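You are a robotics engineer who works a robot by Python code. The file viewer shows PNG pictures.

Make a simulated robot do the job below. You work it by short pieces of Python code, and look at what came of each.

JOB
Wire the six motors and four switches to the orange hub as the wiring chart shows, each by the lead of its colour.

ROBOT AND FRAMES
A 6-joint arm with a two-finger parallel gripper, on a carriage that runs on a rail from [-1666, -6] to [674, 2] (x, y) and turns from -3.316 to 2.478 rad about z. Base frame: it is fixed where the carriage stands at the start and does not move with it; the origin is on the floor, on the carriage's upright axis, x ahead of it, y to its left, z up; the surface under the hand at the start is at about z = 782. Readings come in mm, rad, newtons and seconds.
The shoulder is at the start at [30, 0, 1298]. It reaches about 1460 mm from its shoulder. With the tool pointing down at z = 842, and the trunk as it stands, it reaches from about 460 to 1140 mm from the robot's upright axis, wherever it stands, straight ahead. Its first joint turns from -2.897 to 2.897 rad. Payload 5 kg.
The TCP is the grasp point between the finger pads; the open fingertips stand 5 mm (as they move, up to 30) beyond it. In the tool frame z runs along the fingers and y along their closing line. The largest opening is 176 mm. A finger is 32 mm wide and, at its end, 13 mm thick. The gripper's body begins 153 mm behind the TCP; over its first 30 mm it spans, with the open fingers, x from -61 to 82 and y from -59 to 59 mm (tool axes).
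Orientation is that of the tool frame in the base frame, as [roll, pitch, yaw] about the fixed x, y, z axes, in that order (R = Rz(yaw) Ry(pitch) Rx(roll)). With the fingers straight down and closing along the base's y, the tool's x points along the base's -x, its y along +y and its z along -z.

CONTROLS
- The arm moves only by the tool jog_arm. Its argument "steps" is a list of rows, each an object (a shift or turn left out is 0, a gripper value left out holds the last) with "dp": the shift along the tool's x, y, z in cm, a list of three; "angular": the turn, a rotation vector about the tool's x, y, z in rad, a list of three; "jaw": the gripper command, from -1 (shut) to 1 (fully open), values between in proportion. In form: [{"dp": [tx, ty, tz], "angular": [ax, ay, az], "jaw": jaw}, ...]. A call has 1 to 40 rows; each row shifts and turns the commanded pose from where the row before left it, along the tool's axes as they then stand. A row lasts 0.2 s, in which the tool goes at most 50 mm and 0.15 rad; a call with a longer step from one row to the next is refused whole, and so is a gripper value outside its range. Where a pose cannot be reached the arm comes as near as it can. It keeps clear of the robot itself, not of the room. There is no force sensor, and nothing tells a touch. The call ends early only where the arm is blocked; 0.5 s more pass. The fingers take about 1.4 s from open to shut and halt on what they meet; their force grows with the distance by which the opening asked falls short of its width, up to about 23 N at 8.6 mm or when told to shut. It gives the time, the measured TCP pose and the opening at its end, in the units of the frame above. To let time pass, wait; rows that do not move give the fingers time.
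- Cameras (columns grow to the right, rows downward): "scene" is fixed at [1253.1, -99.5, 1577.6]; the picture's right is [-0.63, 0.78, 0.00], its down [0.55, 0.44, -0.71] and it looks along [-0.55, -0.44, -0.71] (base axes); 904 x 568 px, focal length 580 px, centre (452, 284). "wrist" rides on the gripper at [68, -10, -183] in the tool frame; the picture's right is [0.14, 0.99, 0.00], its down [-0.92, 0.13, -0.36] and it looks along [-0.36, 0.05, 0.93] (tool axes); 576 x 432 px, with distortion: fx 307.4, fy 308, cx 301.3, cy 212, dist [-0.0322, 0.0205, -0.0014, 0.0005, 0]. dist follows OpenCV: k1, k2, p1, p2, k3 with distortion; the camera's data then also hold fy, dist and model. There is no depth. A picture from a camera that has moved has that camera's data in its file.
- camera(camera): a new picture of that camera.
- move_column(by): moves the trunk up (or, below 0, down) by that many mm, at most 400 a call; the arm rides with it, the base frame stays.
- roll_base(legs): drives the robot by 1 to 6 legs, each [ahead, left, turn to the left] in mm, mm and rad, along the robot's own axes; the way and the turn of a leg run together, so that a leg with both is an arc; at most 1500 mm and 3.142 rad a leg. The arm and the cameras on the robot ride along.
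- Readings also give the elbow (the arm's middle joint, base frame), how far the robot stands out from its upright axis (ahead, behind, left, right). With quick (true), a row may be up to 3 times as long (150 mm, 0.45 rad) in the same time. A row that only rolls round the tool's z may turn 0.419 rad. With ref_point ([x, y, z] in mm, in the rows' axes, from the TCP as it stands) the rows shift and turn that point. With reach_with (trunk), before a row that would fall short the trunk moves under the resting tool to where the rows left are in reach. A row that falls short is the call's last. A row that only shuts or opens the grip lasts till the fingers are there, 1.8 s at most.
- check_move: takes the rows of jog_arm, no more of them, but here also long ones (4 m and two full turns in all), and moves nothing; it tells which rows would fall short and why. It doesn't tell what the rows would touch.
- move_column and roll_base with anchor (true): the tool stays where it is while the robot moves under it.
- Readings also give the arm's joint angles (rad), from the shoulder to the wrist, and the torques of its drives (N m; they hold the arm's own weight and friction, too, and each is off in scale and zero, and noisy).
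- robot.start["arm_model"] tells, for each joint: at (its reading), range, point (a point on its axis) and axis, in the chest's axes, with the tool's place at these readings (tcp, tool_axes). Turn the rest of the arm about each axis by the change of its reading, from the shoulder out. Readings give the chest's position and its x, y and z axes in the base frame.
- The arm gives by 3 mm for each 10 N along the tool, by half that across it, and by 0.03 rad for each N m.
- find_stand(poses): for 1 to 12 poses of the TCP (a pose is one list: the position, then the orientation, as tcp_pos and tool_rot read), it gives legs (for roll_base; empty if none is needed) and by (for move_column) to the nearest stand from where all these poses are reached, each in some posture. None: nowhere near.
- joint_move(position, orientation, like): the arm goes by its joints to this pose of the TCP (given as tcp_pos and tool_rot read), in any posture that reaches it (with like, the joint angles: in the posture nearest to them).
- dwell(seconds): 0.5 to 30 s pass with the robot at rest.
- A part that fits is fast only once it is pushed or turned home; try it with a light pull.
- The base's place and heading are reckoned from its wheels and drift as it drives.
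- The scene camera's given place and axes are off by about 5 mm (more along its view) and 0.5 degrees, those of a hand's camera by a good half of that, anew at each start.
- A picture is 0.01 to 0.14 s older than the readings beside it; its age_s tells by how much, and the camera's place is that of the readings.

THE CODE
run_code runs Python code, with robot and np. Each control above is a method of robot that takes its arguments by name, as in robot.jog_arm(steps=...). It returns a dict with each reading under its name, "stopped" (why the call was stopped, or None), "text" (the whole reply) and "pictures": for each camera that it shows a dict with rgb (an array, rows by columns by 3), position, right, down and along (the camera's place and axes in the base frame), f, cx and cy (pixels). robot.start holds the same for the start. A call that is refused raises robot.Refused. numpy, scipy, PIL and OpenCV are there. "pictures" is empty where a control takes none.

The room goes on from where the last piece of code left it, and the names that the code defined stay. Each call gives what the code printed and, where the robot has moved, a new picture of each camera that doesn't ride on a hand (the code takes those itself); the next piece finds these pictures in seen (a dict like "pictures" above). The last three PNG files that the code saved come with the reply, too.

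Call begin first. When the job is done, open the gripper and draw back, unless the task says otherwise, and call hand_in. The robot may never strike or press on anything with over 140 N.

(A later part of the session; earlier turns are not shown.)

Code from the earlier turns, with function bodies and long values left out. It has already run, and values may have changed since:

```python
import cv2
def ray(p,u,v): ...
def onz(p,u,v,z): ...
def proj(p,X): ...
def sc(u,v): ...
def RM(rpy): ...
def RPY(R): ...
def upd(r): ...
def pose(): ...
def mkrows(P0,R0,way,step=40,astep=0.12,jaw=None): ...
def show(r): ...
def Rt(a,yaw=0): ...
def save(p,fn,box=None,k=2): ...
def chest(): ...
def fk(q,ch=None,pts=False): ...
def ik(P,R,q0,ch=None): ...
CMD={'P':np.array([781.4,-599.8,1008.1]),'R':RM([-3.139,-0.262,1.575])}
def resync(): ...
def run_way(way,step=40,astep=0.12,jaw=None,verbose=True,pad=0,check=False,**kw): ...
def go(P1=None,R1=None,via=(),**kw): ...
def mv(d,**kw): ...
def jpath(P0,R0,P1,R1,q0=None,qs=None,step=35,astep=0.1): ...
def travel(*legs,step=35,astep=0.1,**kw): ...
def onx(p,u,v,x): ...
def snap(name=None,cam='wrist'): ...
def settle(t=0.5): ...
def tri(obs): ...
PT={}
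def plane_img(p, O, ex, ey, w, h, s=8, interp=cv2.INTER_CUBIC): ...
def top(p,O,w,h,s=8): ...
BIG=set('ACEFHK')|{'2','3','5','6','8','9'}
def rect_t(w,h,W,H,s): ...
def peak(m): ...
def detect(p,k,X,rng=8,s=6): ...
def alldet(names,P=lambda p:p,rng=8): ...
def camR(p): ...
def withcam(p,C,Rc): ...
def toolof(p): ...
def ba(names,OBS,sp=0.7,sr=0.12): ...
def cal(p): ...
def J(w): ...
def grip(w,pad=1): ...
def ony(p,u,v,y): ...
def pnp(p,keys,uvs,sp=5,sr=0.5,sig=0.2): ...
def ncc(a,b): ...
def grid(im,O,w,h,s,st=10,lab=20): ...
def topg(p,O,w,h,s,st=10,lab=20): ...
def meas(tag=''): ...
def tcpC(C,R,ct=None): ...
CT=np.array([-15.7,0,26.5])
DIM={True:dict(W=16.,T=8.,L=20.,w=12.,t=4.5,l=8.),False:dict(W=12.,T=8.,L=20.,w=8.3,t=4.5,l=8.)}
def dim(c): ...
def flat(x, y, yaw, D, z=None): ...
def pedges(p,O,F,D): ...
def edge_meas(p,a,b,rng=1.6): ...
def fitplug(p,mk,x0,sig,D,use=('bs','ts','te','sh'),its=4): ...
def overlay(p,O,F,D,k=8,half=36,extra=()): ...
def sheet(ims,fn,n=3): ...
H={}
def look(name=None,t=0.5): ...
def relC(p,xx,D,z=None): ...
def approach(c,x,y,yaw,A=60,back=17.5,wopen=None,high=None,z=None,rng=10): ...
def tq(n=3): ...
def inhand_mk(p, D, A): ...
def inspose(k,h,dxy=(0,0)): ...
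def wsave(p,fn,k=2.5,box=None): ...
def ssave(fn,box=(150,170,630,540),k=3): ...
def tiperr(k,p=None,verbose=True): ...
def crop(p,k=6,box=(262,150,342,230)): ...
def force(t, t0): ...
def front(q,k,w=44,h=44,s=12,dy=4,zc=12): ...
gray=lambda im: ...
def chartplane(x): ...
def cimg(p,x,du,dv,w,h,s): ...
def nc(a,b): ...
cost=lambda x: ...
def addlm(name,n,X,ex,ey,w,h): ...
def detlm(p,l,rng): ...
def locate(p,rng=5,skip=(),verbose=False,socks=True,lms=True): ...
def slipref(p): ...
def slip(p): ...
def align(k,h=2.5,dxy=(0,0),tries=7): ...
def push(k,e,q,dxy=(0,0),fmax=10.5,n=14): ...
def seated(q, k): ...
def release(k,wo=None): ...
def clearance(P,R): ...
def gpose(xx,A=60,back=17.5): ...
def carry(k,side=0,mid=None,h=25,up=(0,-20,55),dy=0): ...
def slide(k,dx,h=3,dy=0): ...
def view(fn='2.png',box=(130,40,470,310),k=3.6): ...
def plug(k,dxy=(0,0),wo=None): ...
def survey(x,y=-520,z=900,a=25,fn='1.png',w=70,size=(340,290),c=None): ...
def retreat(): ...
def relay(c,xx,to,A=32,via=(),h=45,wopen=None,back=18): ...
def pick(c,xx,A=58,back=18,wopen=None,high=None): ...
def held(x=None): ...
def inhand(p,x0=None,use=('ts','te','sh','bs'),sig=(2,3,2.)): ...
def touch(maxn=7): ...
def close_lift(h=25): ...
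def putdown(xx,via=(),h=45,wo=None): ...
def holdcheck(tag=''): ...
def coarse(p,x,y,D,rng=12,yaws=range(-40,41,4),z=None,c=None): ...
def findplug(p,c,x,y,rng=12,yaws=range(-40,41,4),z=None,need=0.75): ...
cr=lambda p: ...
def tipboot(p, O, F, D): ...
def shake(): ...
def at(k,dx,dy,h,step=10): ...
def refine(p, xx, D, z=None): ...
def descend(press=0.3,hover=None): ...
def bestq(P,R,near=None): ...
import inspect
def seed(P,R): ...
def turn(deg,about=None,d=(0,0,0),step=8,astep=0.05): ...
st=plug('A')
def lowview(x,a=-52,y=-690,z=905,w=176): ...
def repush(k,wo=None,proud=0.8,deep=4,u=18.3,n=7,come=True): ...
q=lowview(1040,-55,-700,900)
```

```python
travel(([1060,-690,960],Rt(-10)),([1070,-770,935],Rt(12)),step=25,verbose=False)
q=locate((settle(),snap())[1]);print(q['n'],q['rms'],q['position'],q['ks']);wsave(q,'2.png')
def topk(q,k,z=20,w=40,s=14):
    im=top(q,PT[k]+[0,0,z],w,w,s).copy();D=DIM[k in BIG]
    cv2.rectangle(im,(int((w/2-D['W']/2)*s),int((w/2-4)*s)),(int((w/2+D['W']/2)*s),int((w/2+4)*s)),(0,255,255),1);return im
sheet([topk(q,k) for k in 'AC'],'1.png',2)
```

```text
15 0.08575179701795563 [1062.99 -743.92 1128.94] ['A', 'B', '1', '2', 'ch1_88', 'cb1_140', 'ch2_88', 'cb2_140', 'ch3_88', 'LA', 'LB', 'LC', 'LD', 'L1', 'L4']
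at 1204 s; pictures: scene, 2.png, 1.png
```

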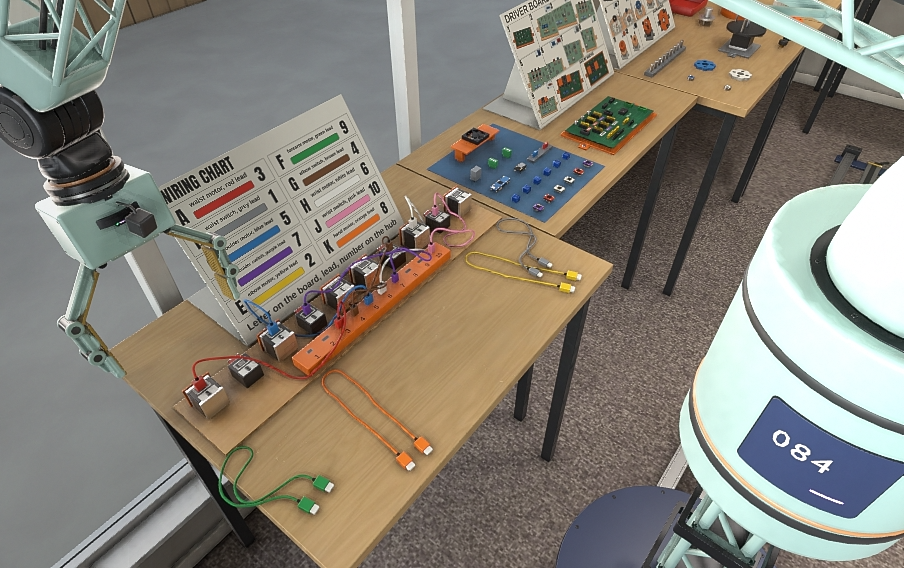

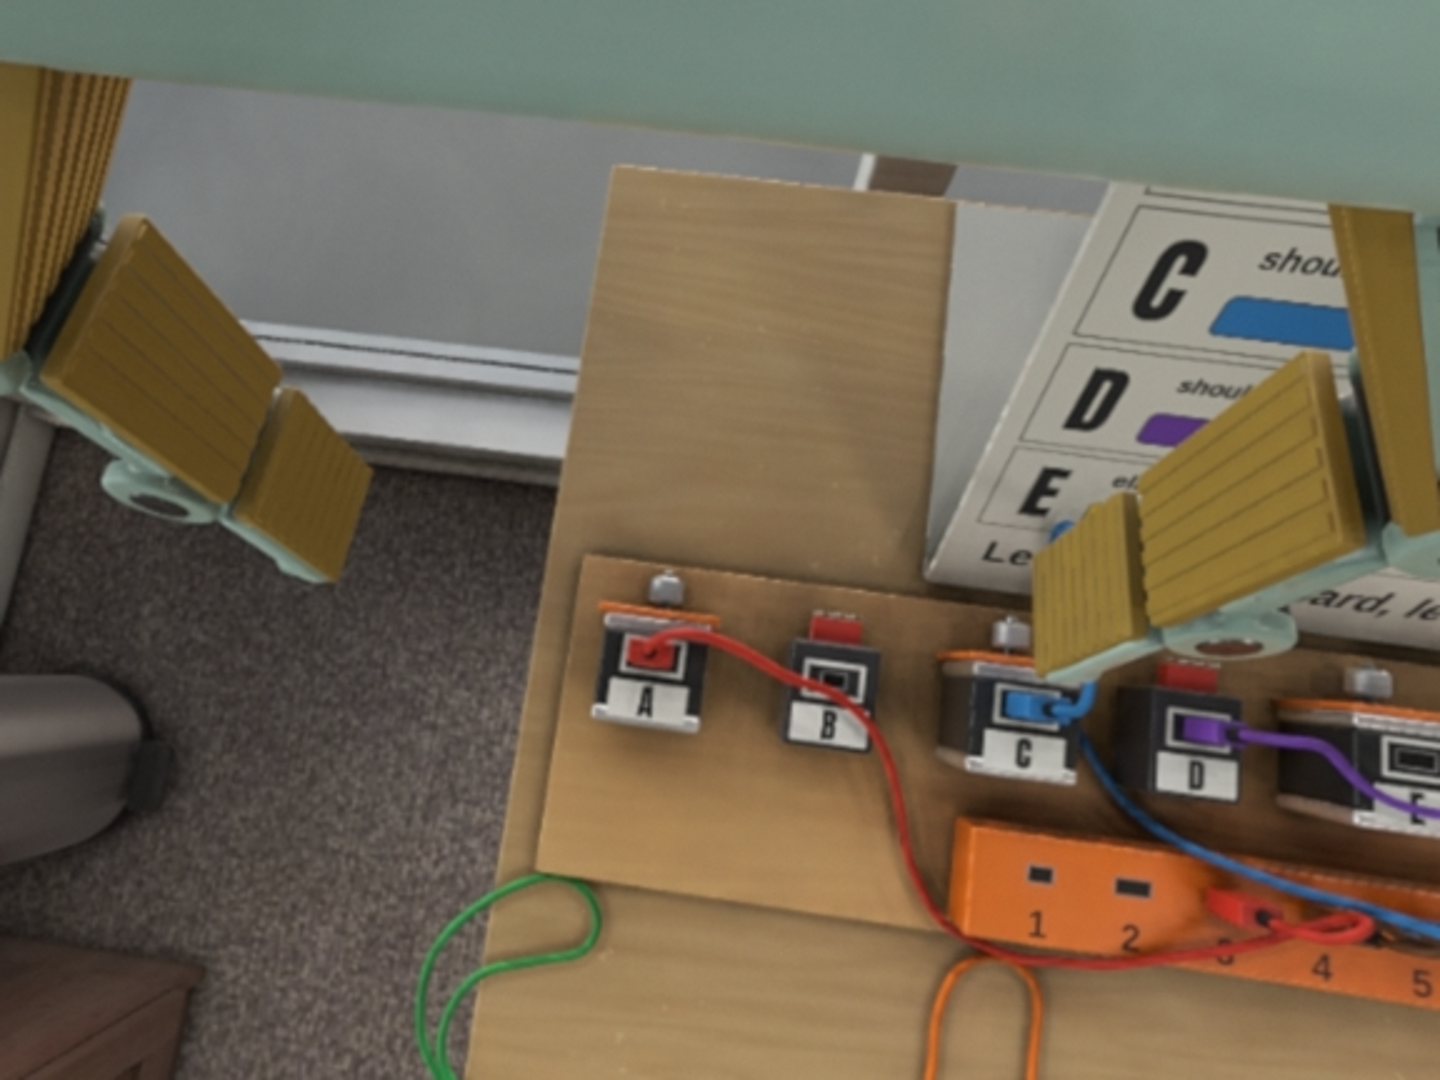

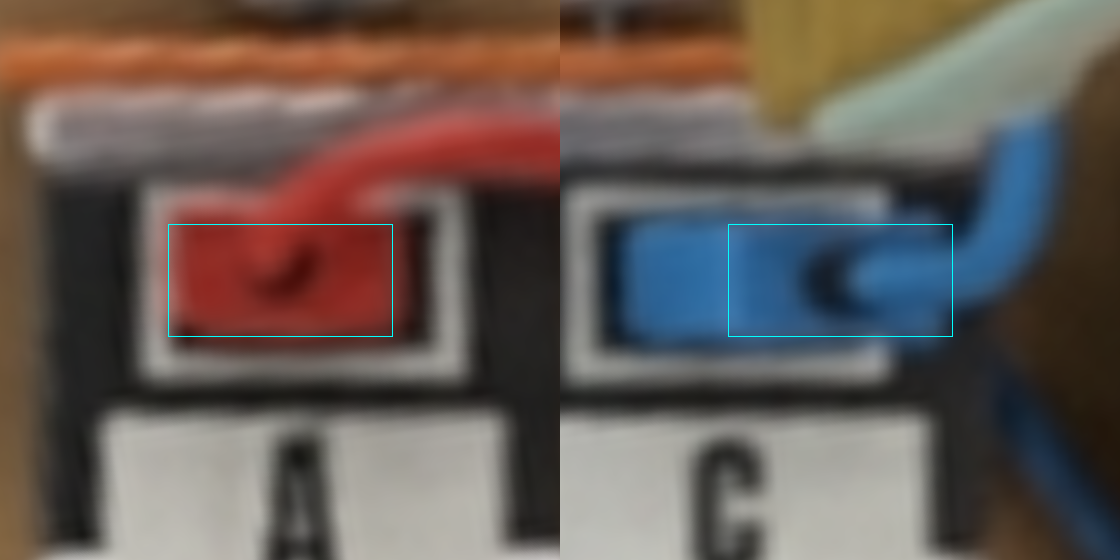

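```python
src=inspect.getsource(push).replace("        mv([cor[0]","        else: cor[1]=np.clip(-0.8*(e[1]-dxy[1]),-.7,.7)*(abs(e[1]-dxy[1])>0.45)\n        mv([cor[0]")
exec(src);PUSHSRC=src
def repush(k,wo=None,proud=0.5,deep=4,u=18.3,n=8,come=True,dy=0.):
    D=DIM[k in BIG];R=Rt(-30);Ct=PT[k]+[0,-4-deep,u+proud];P=tcpC(Ct,R);wo=wo or D['W']+8
    if come:
        travel((P+[0,22,60],R),step=22,astep=0.08,jaw=J(wo),verbose=False);grip(wo,2)
    go(P+[0,16,16],R,step=10,verbose=False)
    for d in([0,8,8],[0,0,0],[0,0,0]):
        q=locate((settle(),snap())[1]);off=q['TP']-CMD['P'];go(P+d-off,R,step=5,verbose=False)
    q=locate((settle(),snap())[1]);print('  at',q['TP']+q['TR']@CT-Ct,'seat',seated(q,k));ims=[crop(q,5)]
    print('  w',grip(0,2));q=locate((settle(),snap())[1]);C0=q['TP']+q['TR']@CT;z0=CMD['P'][2];t0=tq(3);ims.append(crop(q,5))
    H.pop('ih',None);d=np.zeros(3)
    for i in range(n):
        mv([0,np.clip(.8*(dy-d[1]),-1,1),-1.5 if i else 0],verbose=False);q=locate((settle(),snap())[1]);d=q['TP']+q['TR']@CT-C0;F_=force(tq(2),t0);load=d[2]-(CMD['P'][2]-z0)
        print('  cmd %.1f moved'%(CMD['P'][2]-z0),d,'F',F_.round(1),'load %.1f'%load,'seat',seated(q,k))
        if load>6.6 or F_[2]>16: break
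    ims.append(crop(q,5))
    grip(wo,0) if False else None
    mv([0,0,max(0,load-1.5)],step=3,verbose=False);grip(wo,2);q=locate((settle(),snap())[1]);print('  released',seated(q,k));ims.append(crop(q,5))
    mv([0,14+deep,12],step=6,verbose=False);q=locate((settle(),snap())[1]);print('  seat',seated(q,k));ims.append(front(q,k,40,40,10));sheet(ims,'1.png',3)
travel(([1070,-700,960],Rt(-8)),step=25,verbose=False)
repush('A',dy=1.1)
retreat();mv([0,0,25],verbose=False)
q=lowview(1040,-55,-700,900)
for k in 'AC': print(k,seated(q,k))
sheet([front(q,k,40,40,14) for k in 'AC'],'2.png',2)
```

```text
at [ 0.28  0.46 -0.09] seat [-1.31, 19, 1.58, 24]
  w 15.9
  cmd 0.0 moved [-0.14  0.36  0.23] F [ 1.4 -0.1  0.1] load 0.2 seat [-1.32, 16, 1.39, 22]
  cmd -1.5 moved [-0.78  1.23  0.04] F [-0.2  2.2  6.9] load 1.5 seat [-1.36, 16, 0.35, 20]
  cmd -3.0 moved [-0.73  1.2  -0.16] F [-0.   1.2  6.6] load 2.8 seat [-1.29, 16, 0.46, 22]
  cmd -4.5 moved [-0.64  1.08 -0.64] F [-0.4  0.6  6.2] load 3.9 seat [-1.29, 16, 0.58, 24]
  cmd -6.0 moved [-0.6   1.22 -1.22] F [-0.8  1.8  9.8] load 4.8 seat [-1.32, 15, 0.45, 22]
  cmd -7.5 moved [-0.31  0.77 -2.47] F [ 3.  -1.9  4.7] load 5.0 seat [-1.32, 11, 0.4, 22]
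  cmd -9.0 moved [-0.19  0.79 -2.72] F [ 2.6 -2.8  8. ] load 6.3 seat [-1.32, 11, 0.41, 22]
  cmd -10.5 moved [-0.21  1.15 -2.43] F [ 2.7 -3.3 10. ] load 8.1 seat [-1.26, 11, 0.45, 23]
  released [-1.24, 13, 0.32, 21]
  seat [-1.07, 25, 0.38, 22]
A [-0.36, 31, -0.05, 17]
C [-0.54, 27, 1.39, 16]
at 1239 s; pictures: scene, 1.png, 2.png
```

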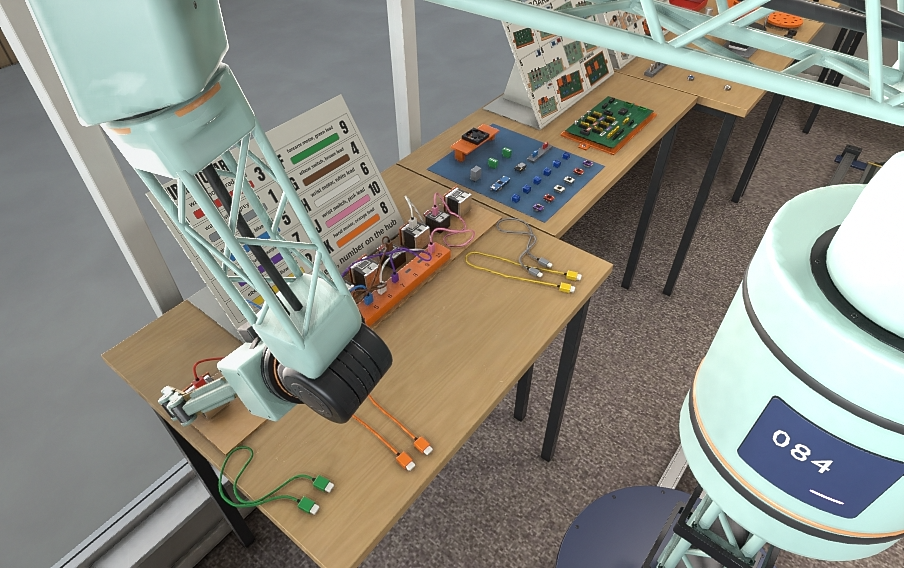

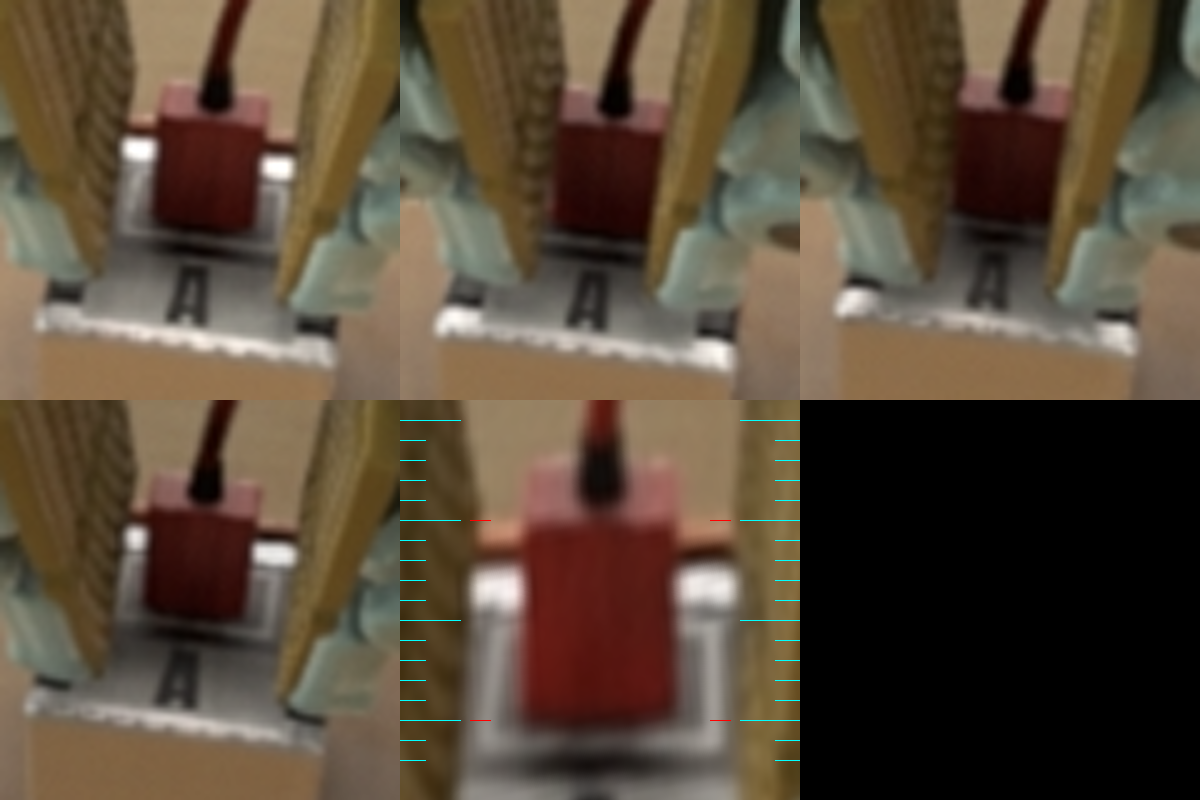

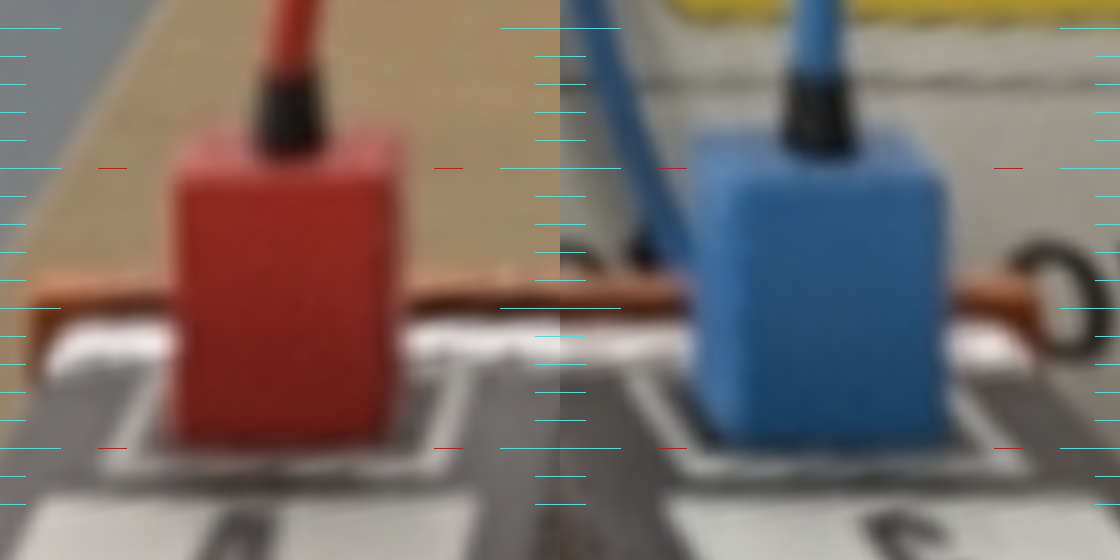

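```python
travel(([1020,-650,960],Rt(-15)),step=25,verbose=False)
p=survey(950,y=-500,z=900,a=25,w=176,c=[980,-520,789],size=(380,290),fn='2.png')
o1=findplug(p,'orange',930,-418)[0];o2=findplug(p,'orange',966,-422)[0];print(o1,o2)
o1=relay('orange',o1,[665,-432,10],A=32,via=[[800,-432,0]],h=28,wopen=23,back=17)
p=survey(780,y=-500,z=900,a=25,w=176,c=[780,-520,789],size=(420,290),fn='3.png')
```

```text
[ 930.51 -417.18   -6.03] [ 966.25 -421.03   -6.14]
plug [ 930.32 -417.9    -6.03] score 1.45 res [-0.07, 0.11, 0.08, -0.15, 0.14, 0.07, -0.1, -0.07, 0.13, -0.13] relC (array([  2.07, -14.48,  34.08]), np.float64(-0.029444553948811982))
  plug [ 930.57 -417.18   -6.42] C rel [  0.19 -17.26  11.32] yaw err 0.5
  plug [ 930.1  -417.67   -6.71] C rel [  0.76 -16.5    4.56] yaw err 0.4
  touch after 4 F [-0.6  1.4  4.4]
  down: plug [ 931.24 -417.36   -7.05] C rel [  0.69 -17.44   0.78] 0.4915273460566982 in hand [-0.56 17.21 -0.4 ]
  shut w 16.1 [ 0.2  17.83 -0.22]
  lifted w 16.1 [ 0.24 17.81 -0.2 ] [-0.15, -0.0, -0.06, -0.17, 0.18, 0.56, 0.68, -0.22, 0.1, -0.1]
  laid [ 661.06 -433.17   44.03] score 1.32
at 1274 s; pictures: scene, 2.png, 1.png, 3.png
```

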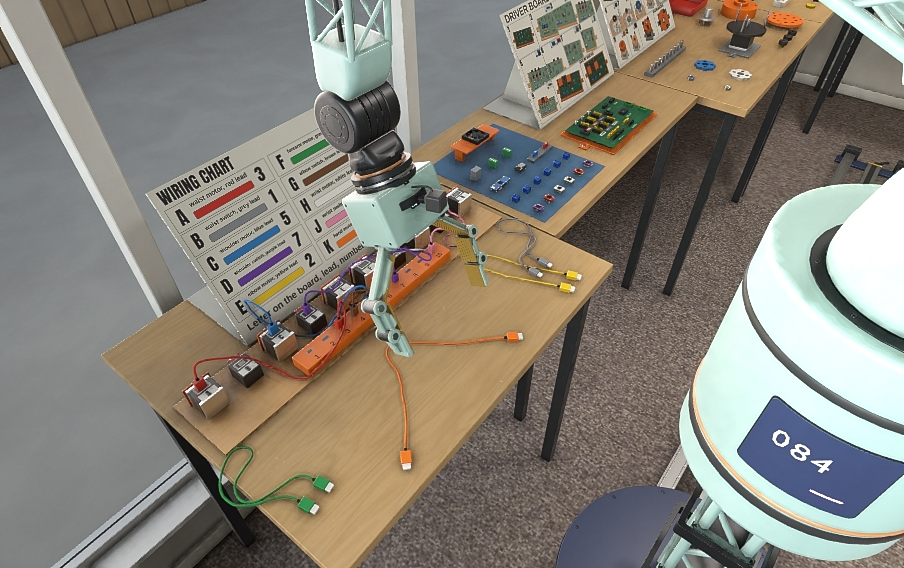

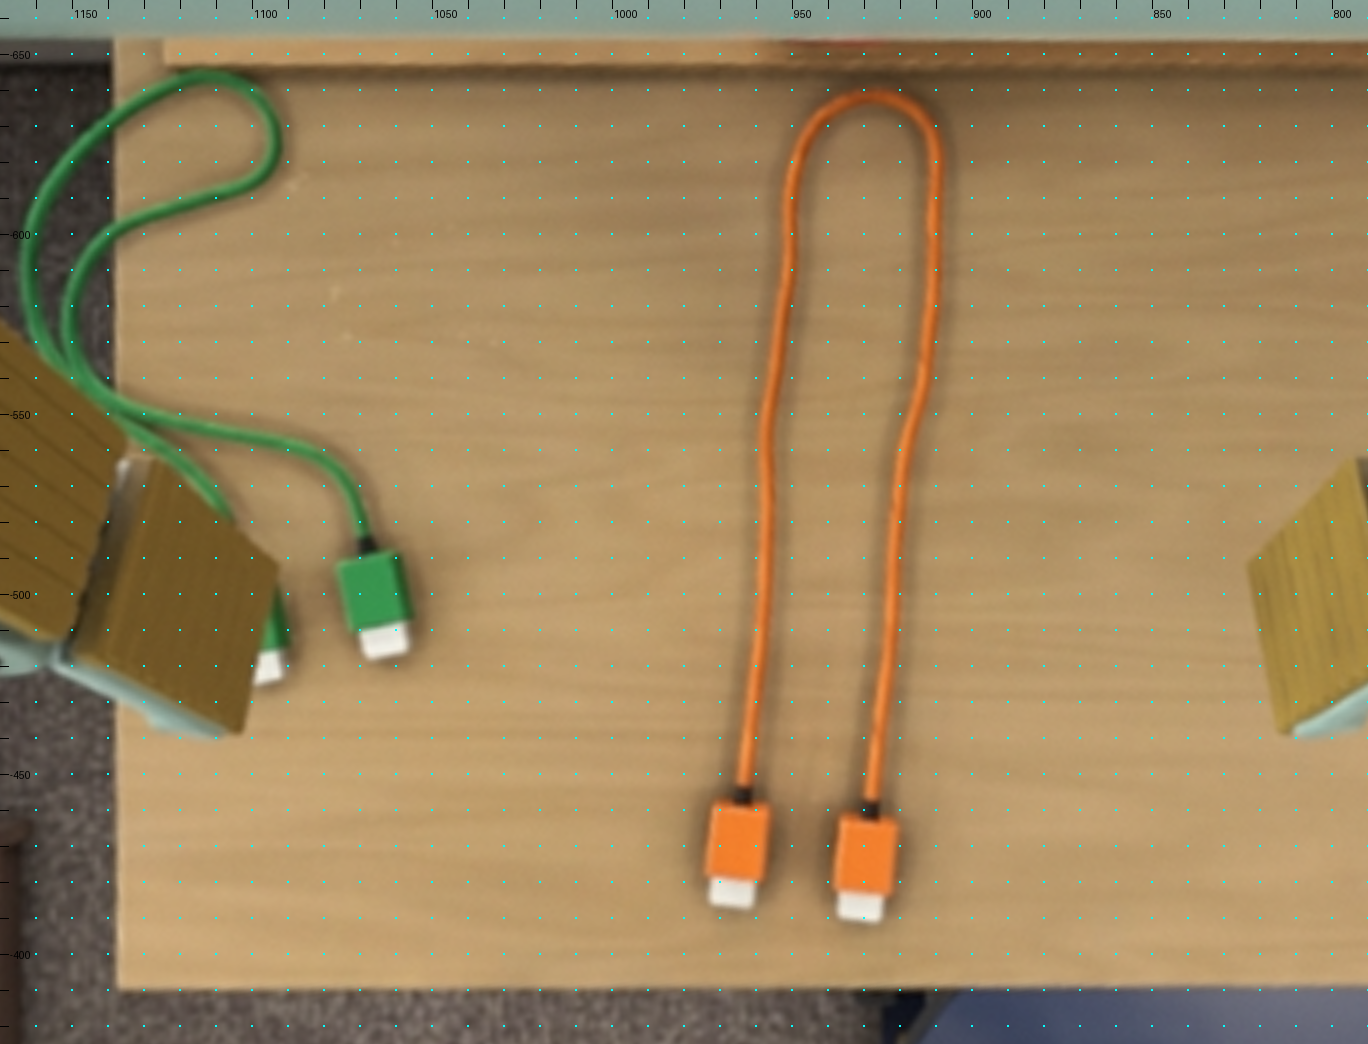

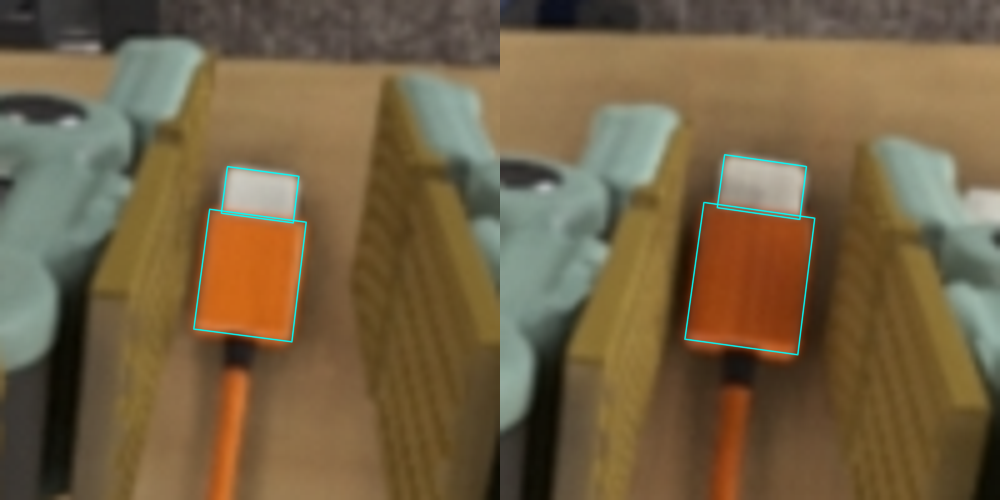

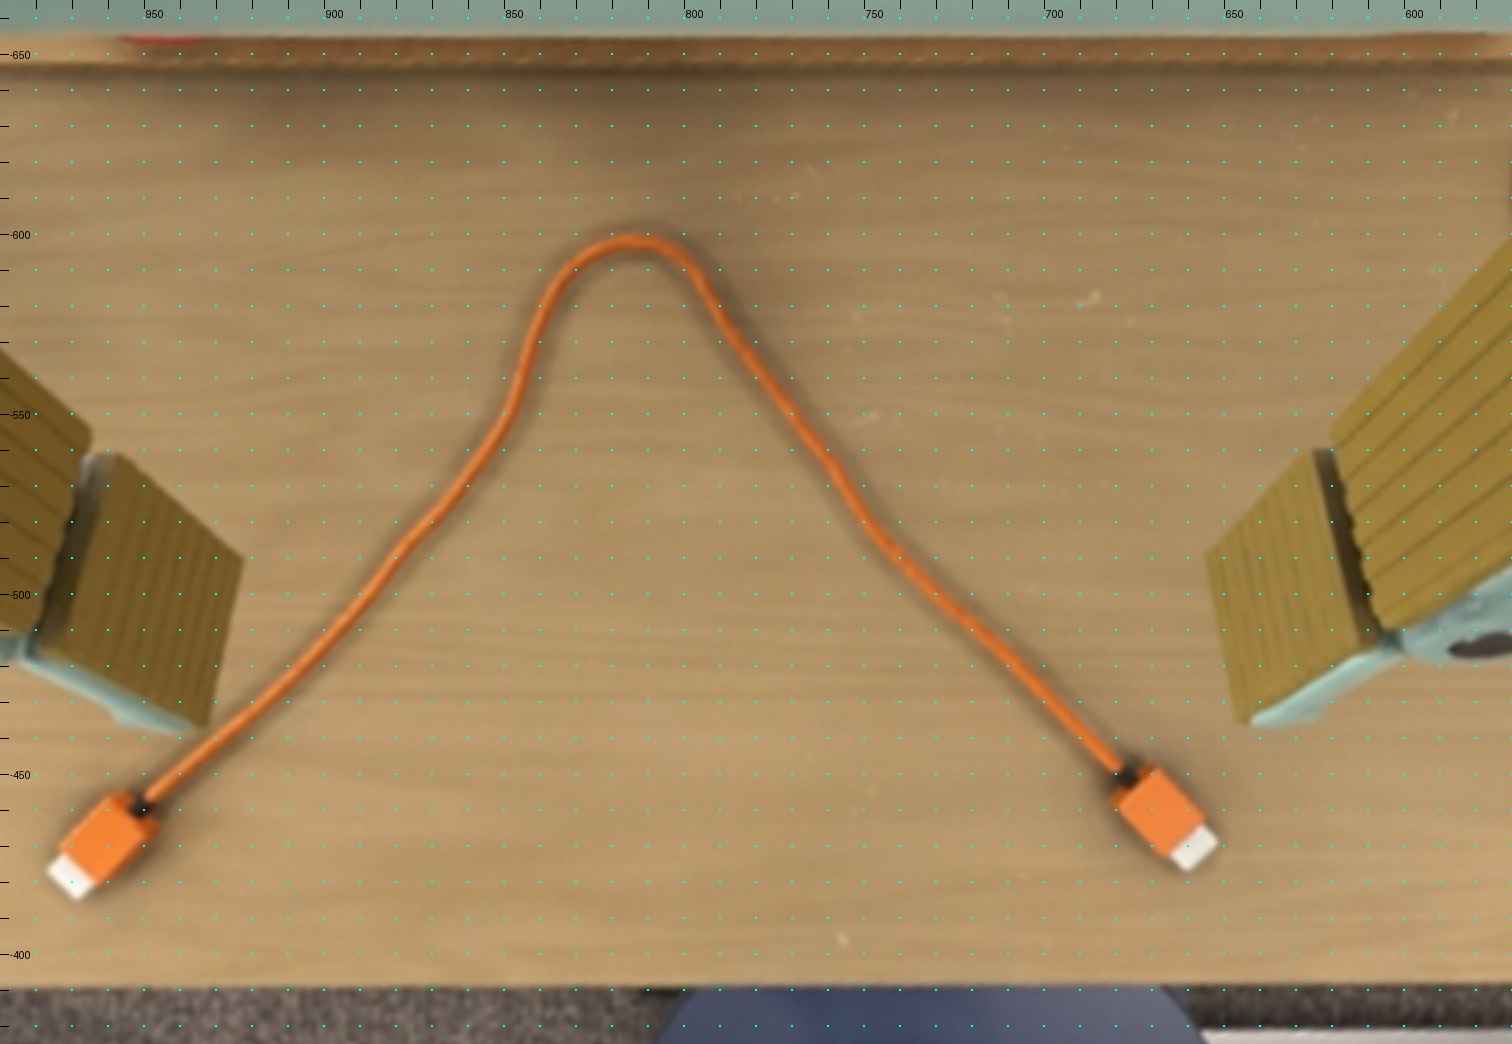

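```python
o2=findplug(p,'orange',967,-424,12,range(-70,-20,3))[0];print(o2)
travel(([900,-470,900],Rt(40,-25)),jaw=J(26),verbose=False)
pick('orange',o2,A=60,back=17,wopen=25)
holdcheck();shake();holdcheck('shaken')
travel(([850,-460,850],Rt(50,-20)),([740,-480,870],Rt(40,0)),step=22,astep=0.08,verbose=False)
ssave('2.png')
travel(([690,-580,900],Rt(5,0)),step=22,astep=0.08,verbose=False)
P,R=inspose('8',35,(0,50));travel((P,R),step=20,astep=0.08,verbose=False)
holdcheck();view('1.png');ssave('3.png')
```

```text
[ 967.79 -424.61  -45.18]
clear {'hub': 49, 'dev': 76, 'plug': 46, 'chart': 139}
plug [ 966.88 -426.43  -43.54] score 1.11 res [-0.07, -0.23, 0.23, -0.02, -0.0, 0.1, 0.05, -0.0, 0.01, -0.03] relC (array([  0.29, -12.6 ,  33.79]), np.float64(-1.390815141036914))
  plug [ 966.13 -426.27  -44.26] C rel [  1.21 -15.89  13.1 ] yaw err 0.7
  plug [ 966.86 -425.69  -44.59] C rel [  0.34 -17.19   4.49] yaw err 0.5
  touch after 3 F [1.4 1.  4.2]
  down: plug [ 967.19 -426.    -44.83] C rel [  0.11 -16.57  -0.75] 0.1587053300552245 in hand [-0.01 17.16 -0.15]
  shut w 15.8 [ 0.07 17.6   0.08]
  lifted w 15.8 [ 0.08 17.59  0.15] [-0.53, -0.3, 0.09, -0.1, 0.27, -0.19, 0.08, -0.09, 0.07]
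  hold  w 15.8 u 17.67
  hold shaken w 15.8 u 17.67
  hold  w 15.8 u 17.75
at 1303 s; pictures: scene, 2.png, 1.png, 3.png
```

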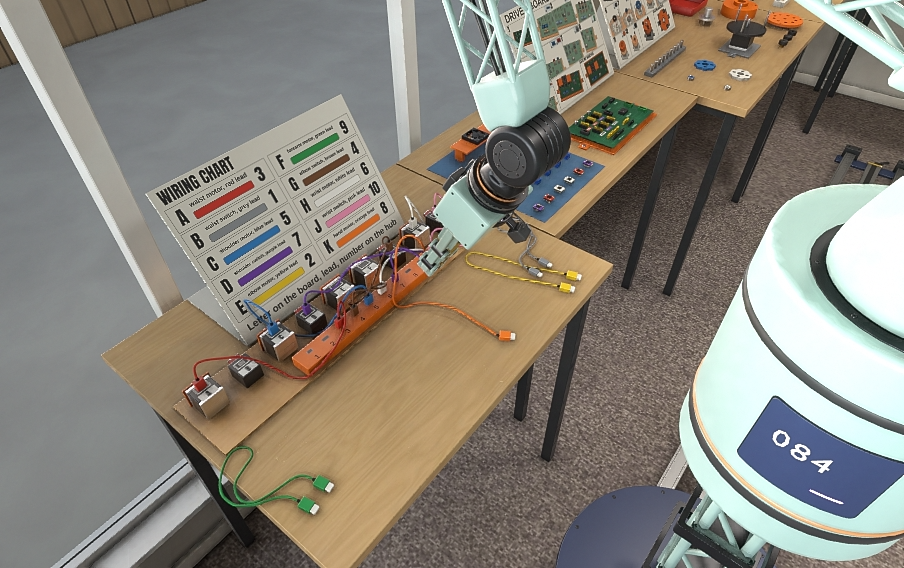

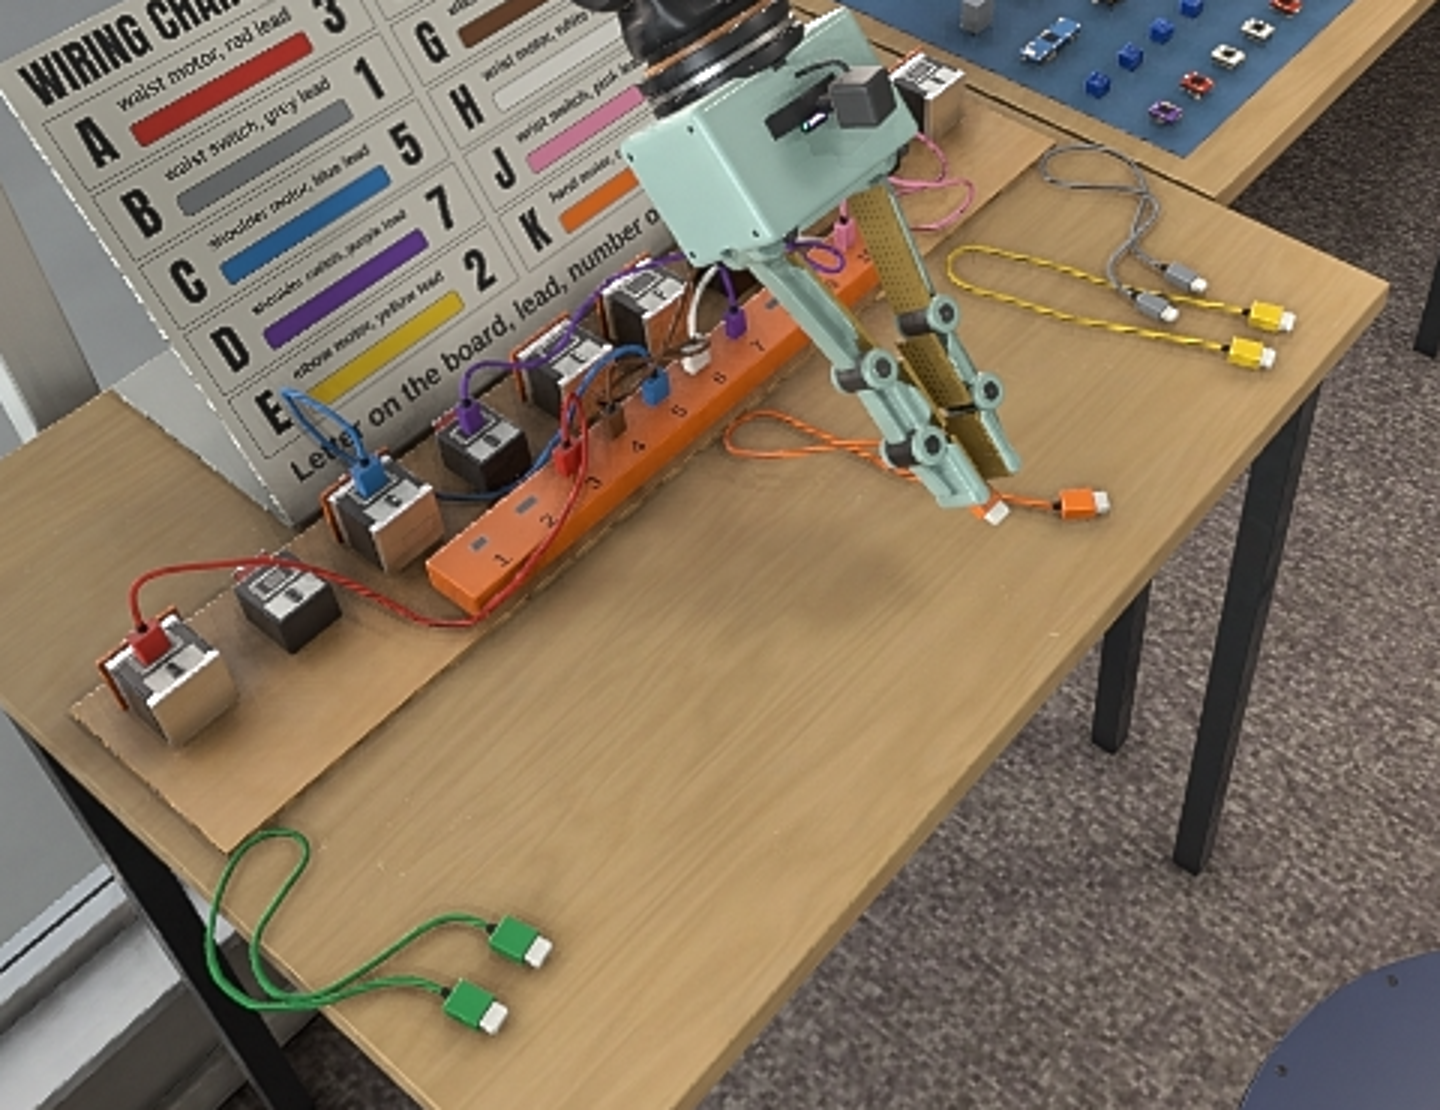

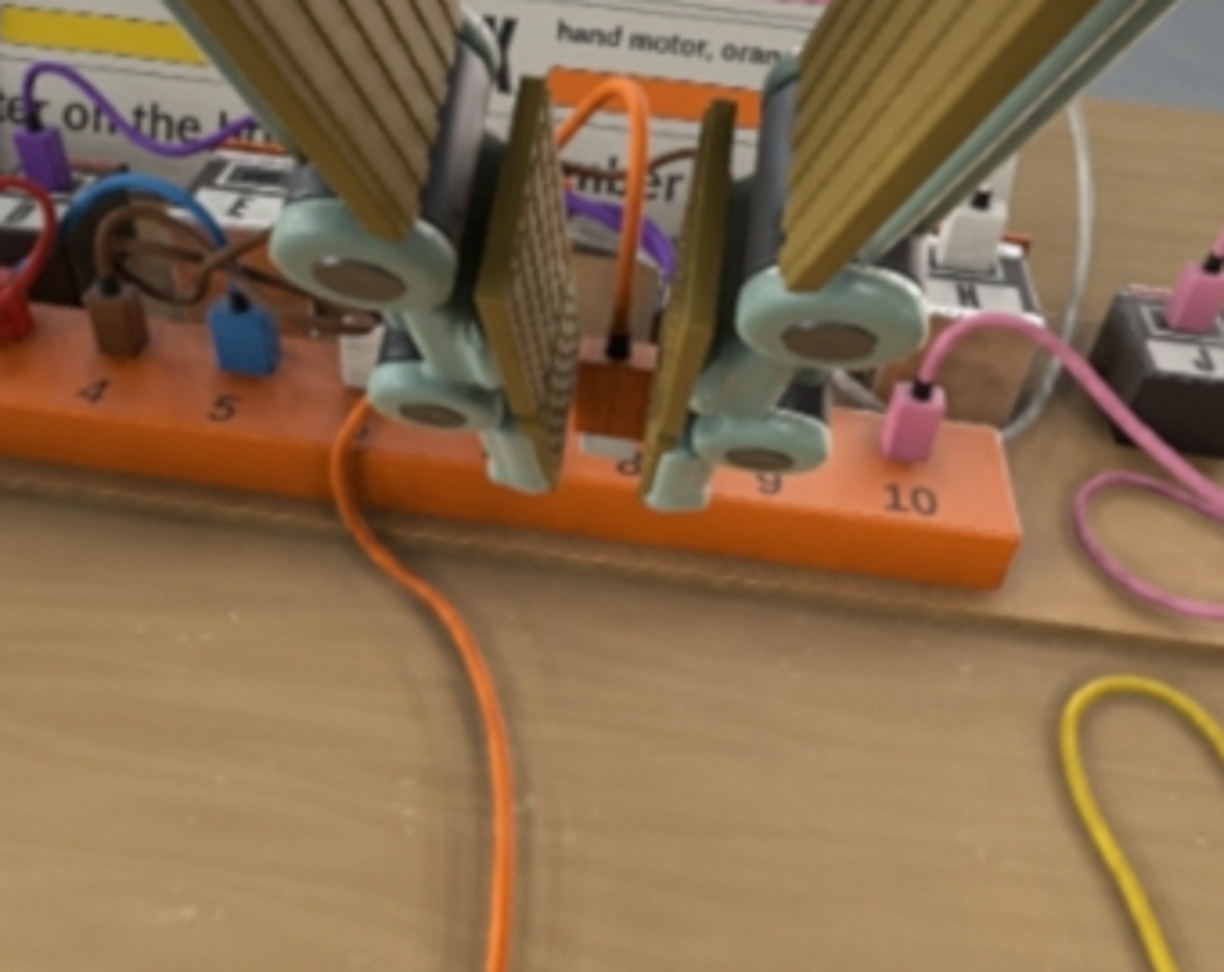

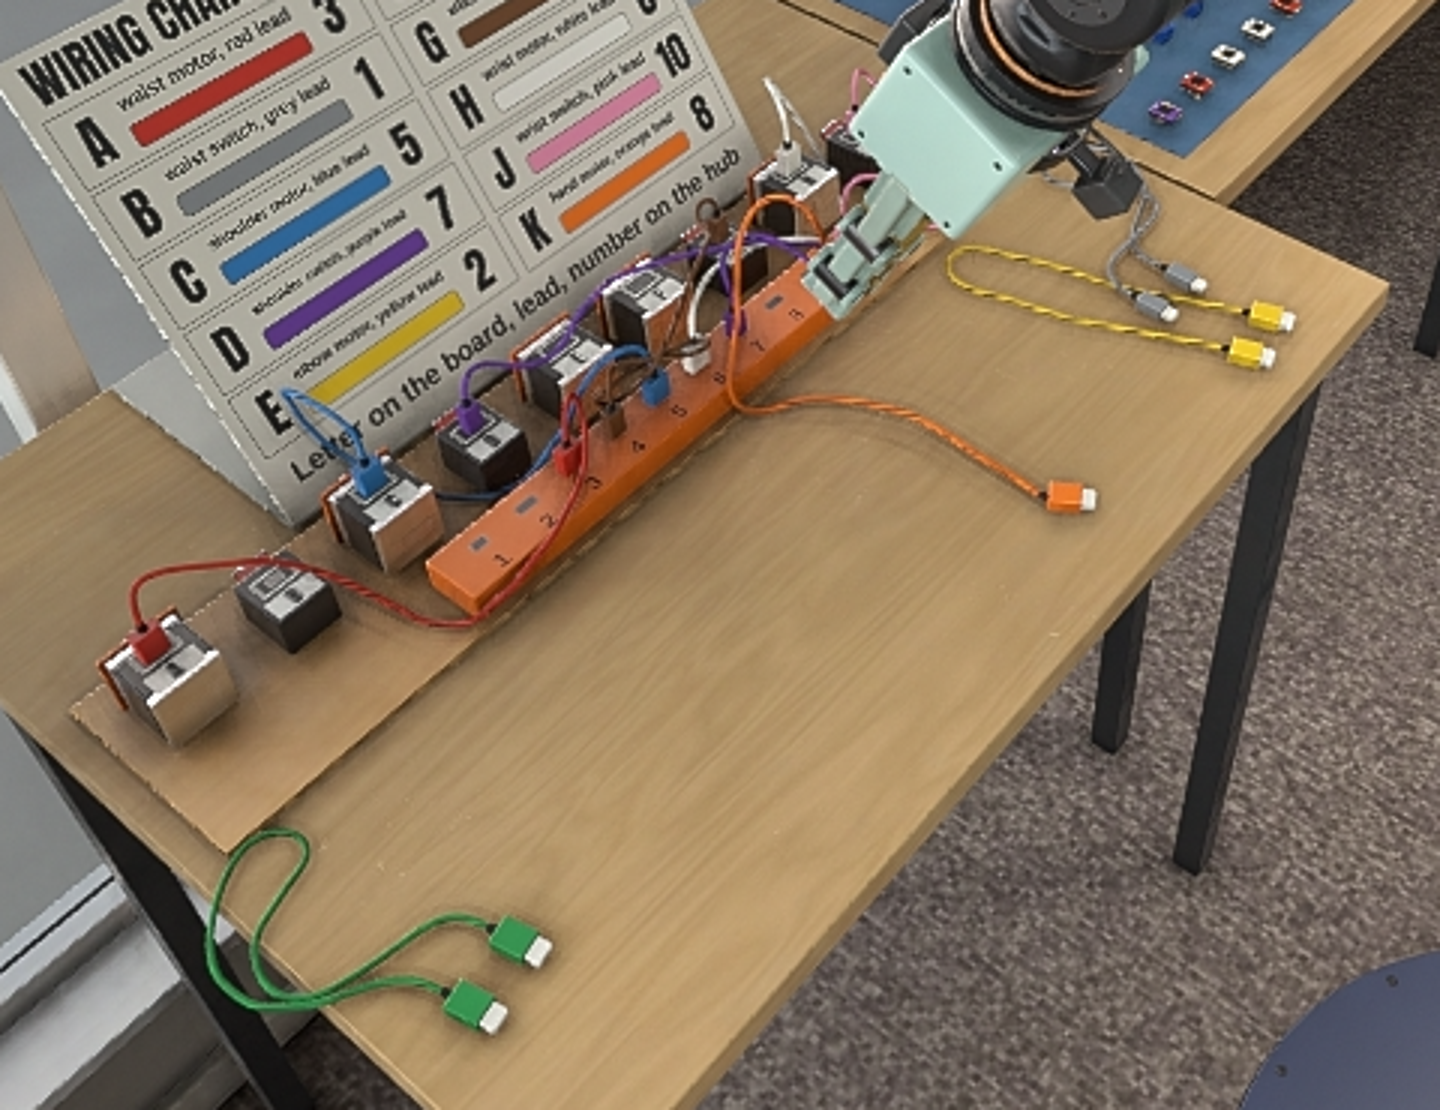

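```python
at('8',-2,48,7);at('8',-2,20,6,step=6);view('2.png');at('8',-2.5,-1,5,step=5)
holdcheck();tiperr('8');view('1.png');ssave('3.png',box=(330,190,530,360),k=6)
```

```text
hold  w 15.8 u 17.70
  tip-socket [1.74 0.11 4.28] rot [ 0.11 -0.39  0.16] n 9 rms 0.06 tq [-6.56, -39.74, 0.75, 5.68, -0.09, -0.65, 0.23]
at 1309 s; pictures: scene, 2.png, 1.png, 3.png
```

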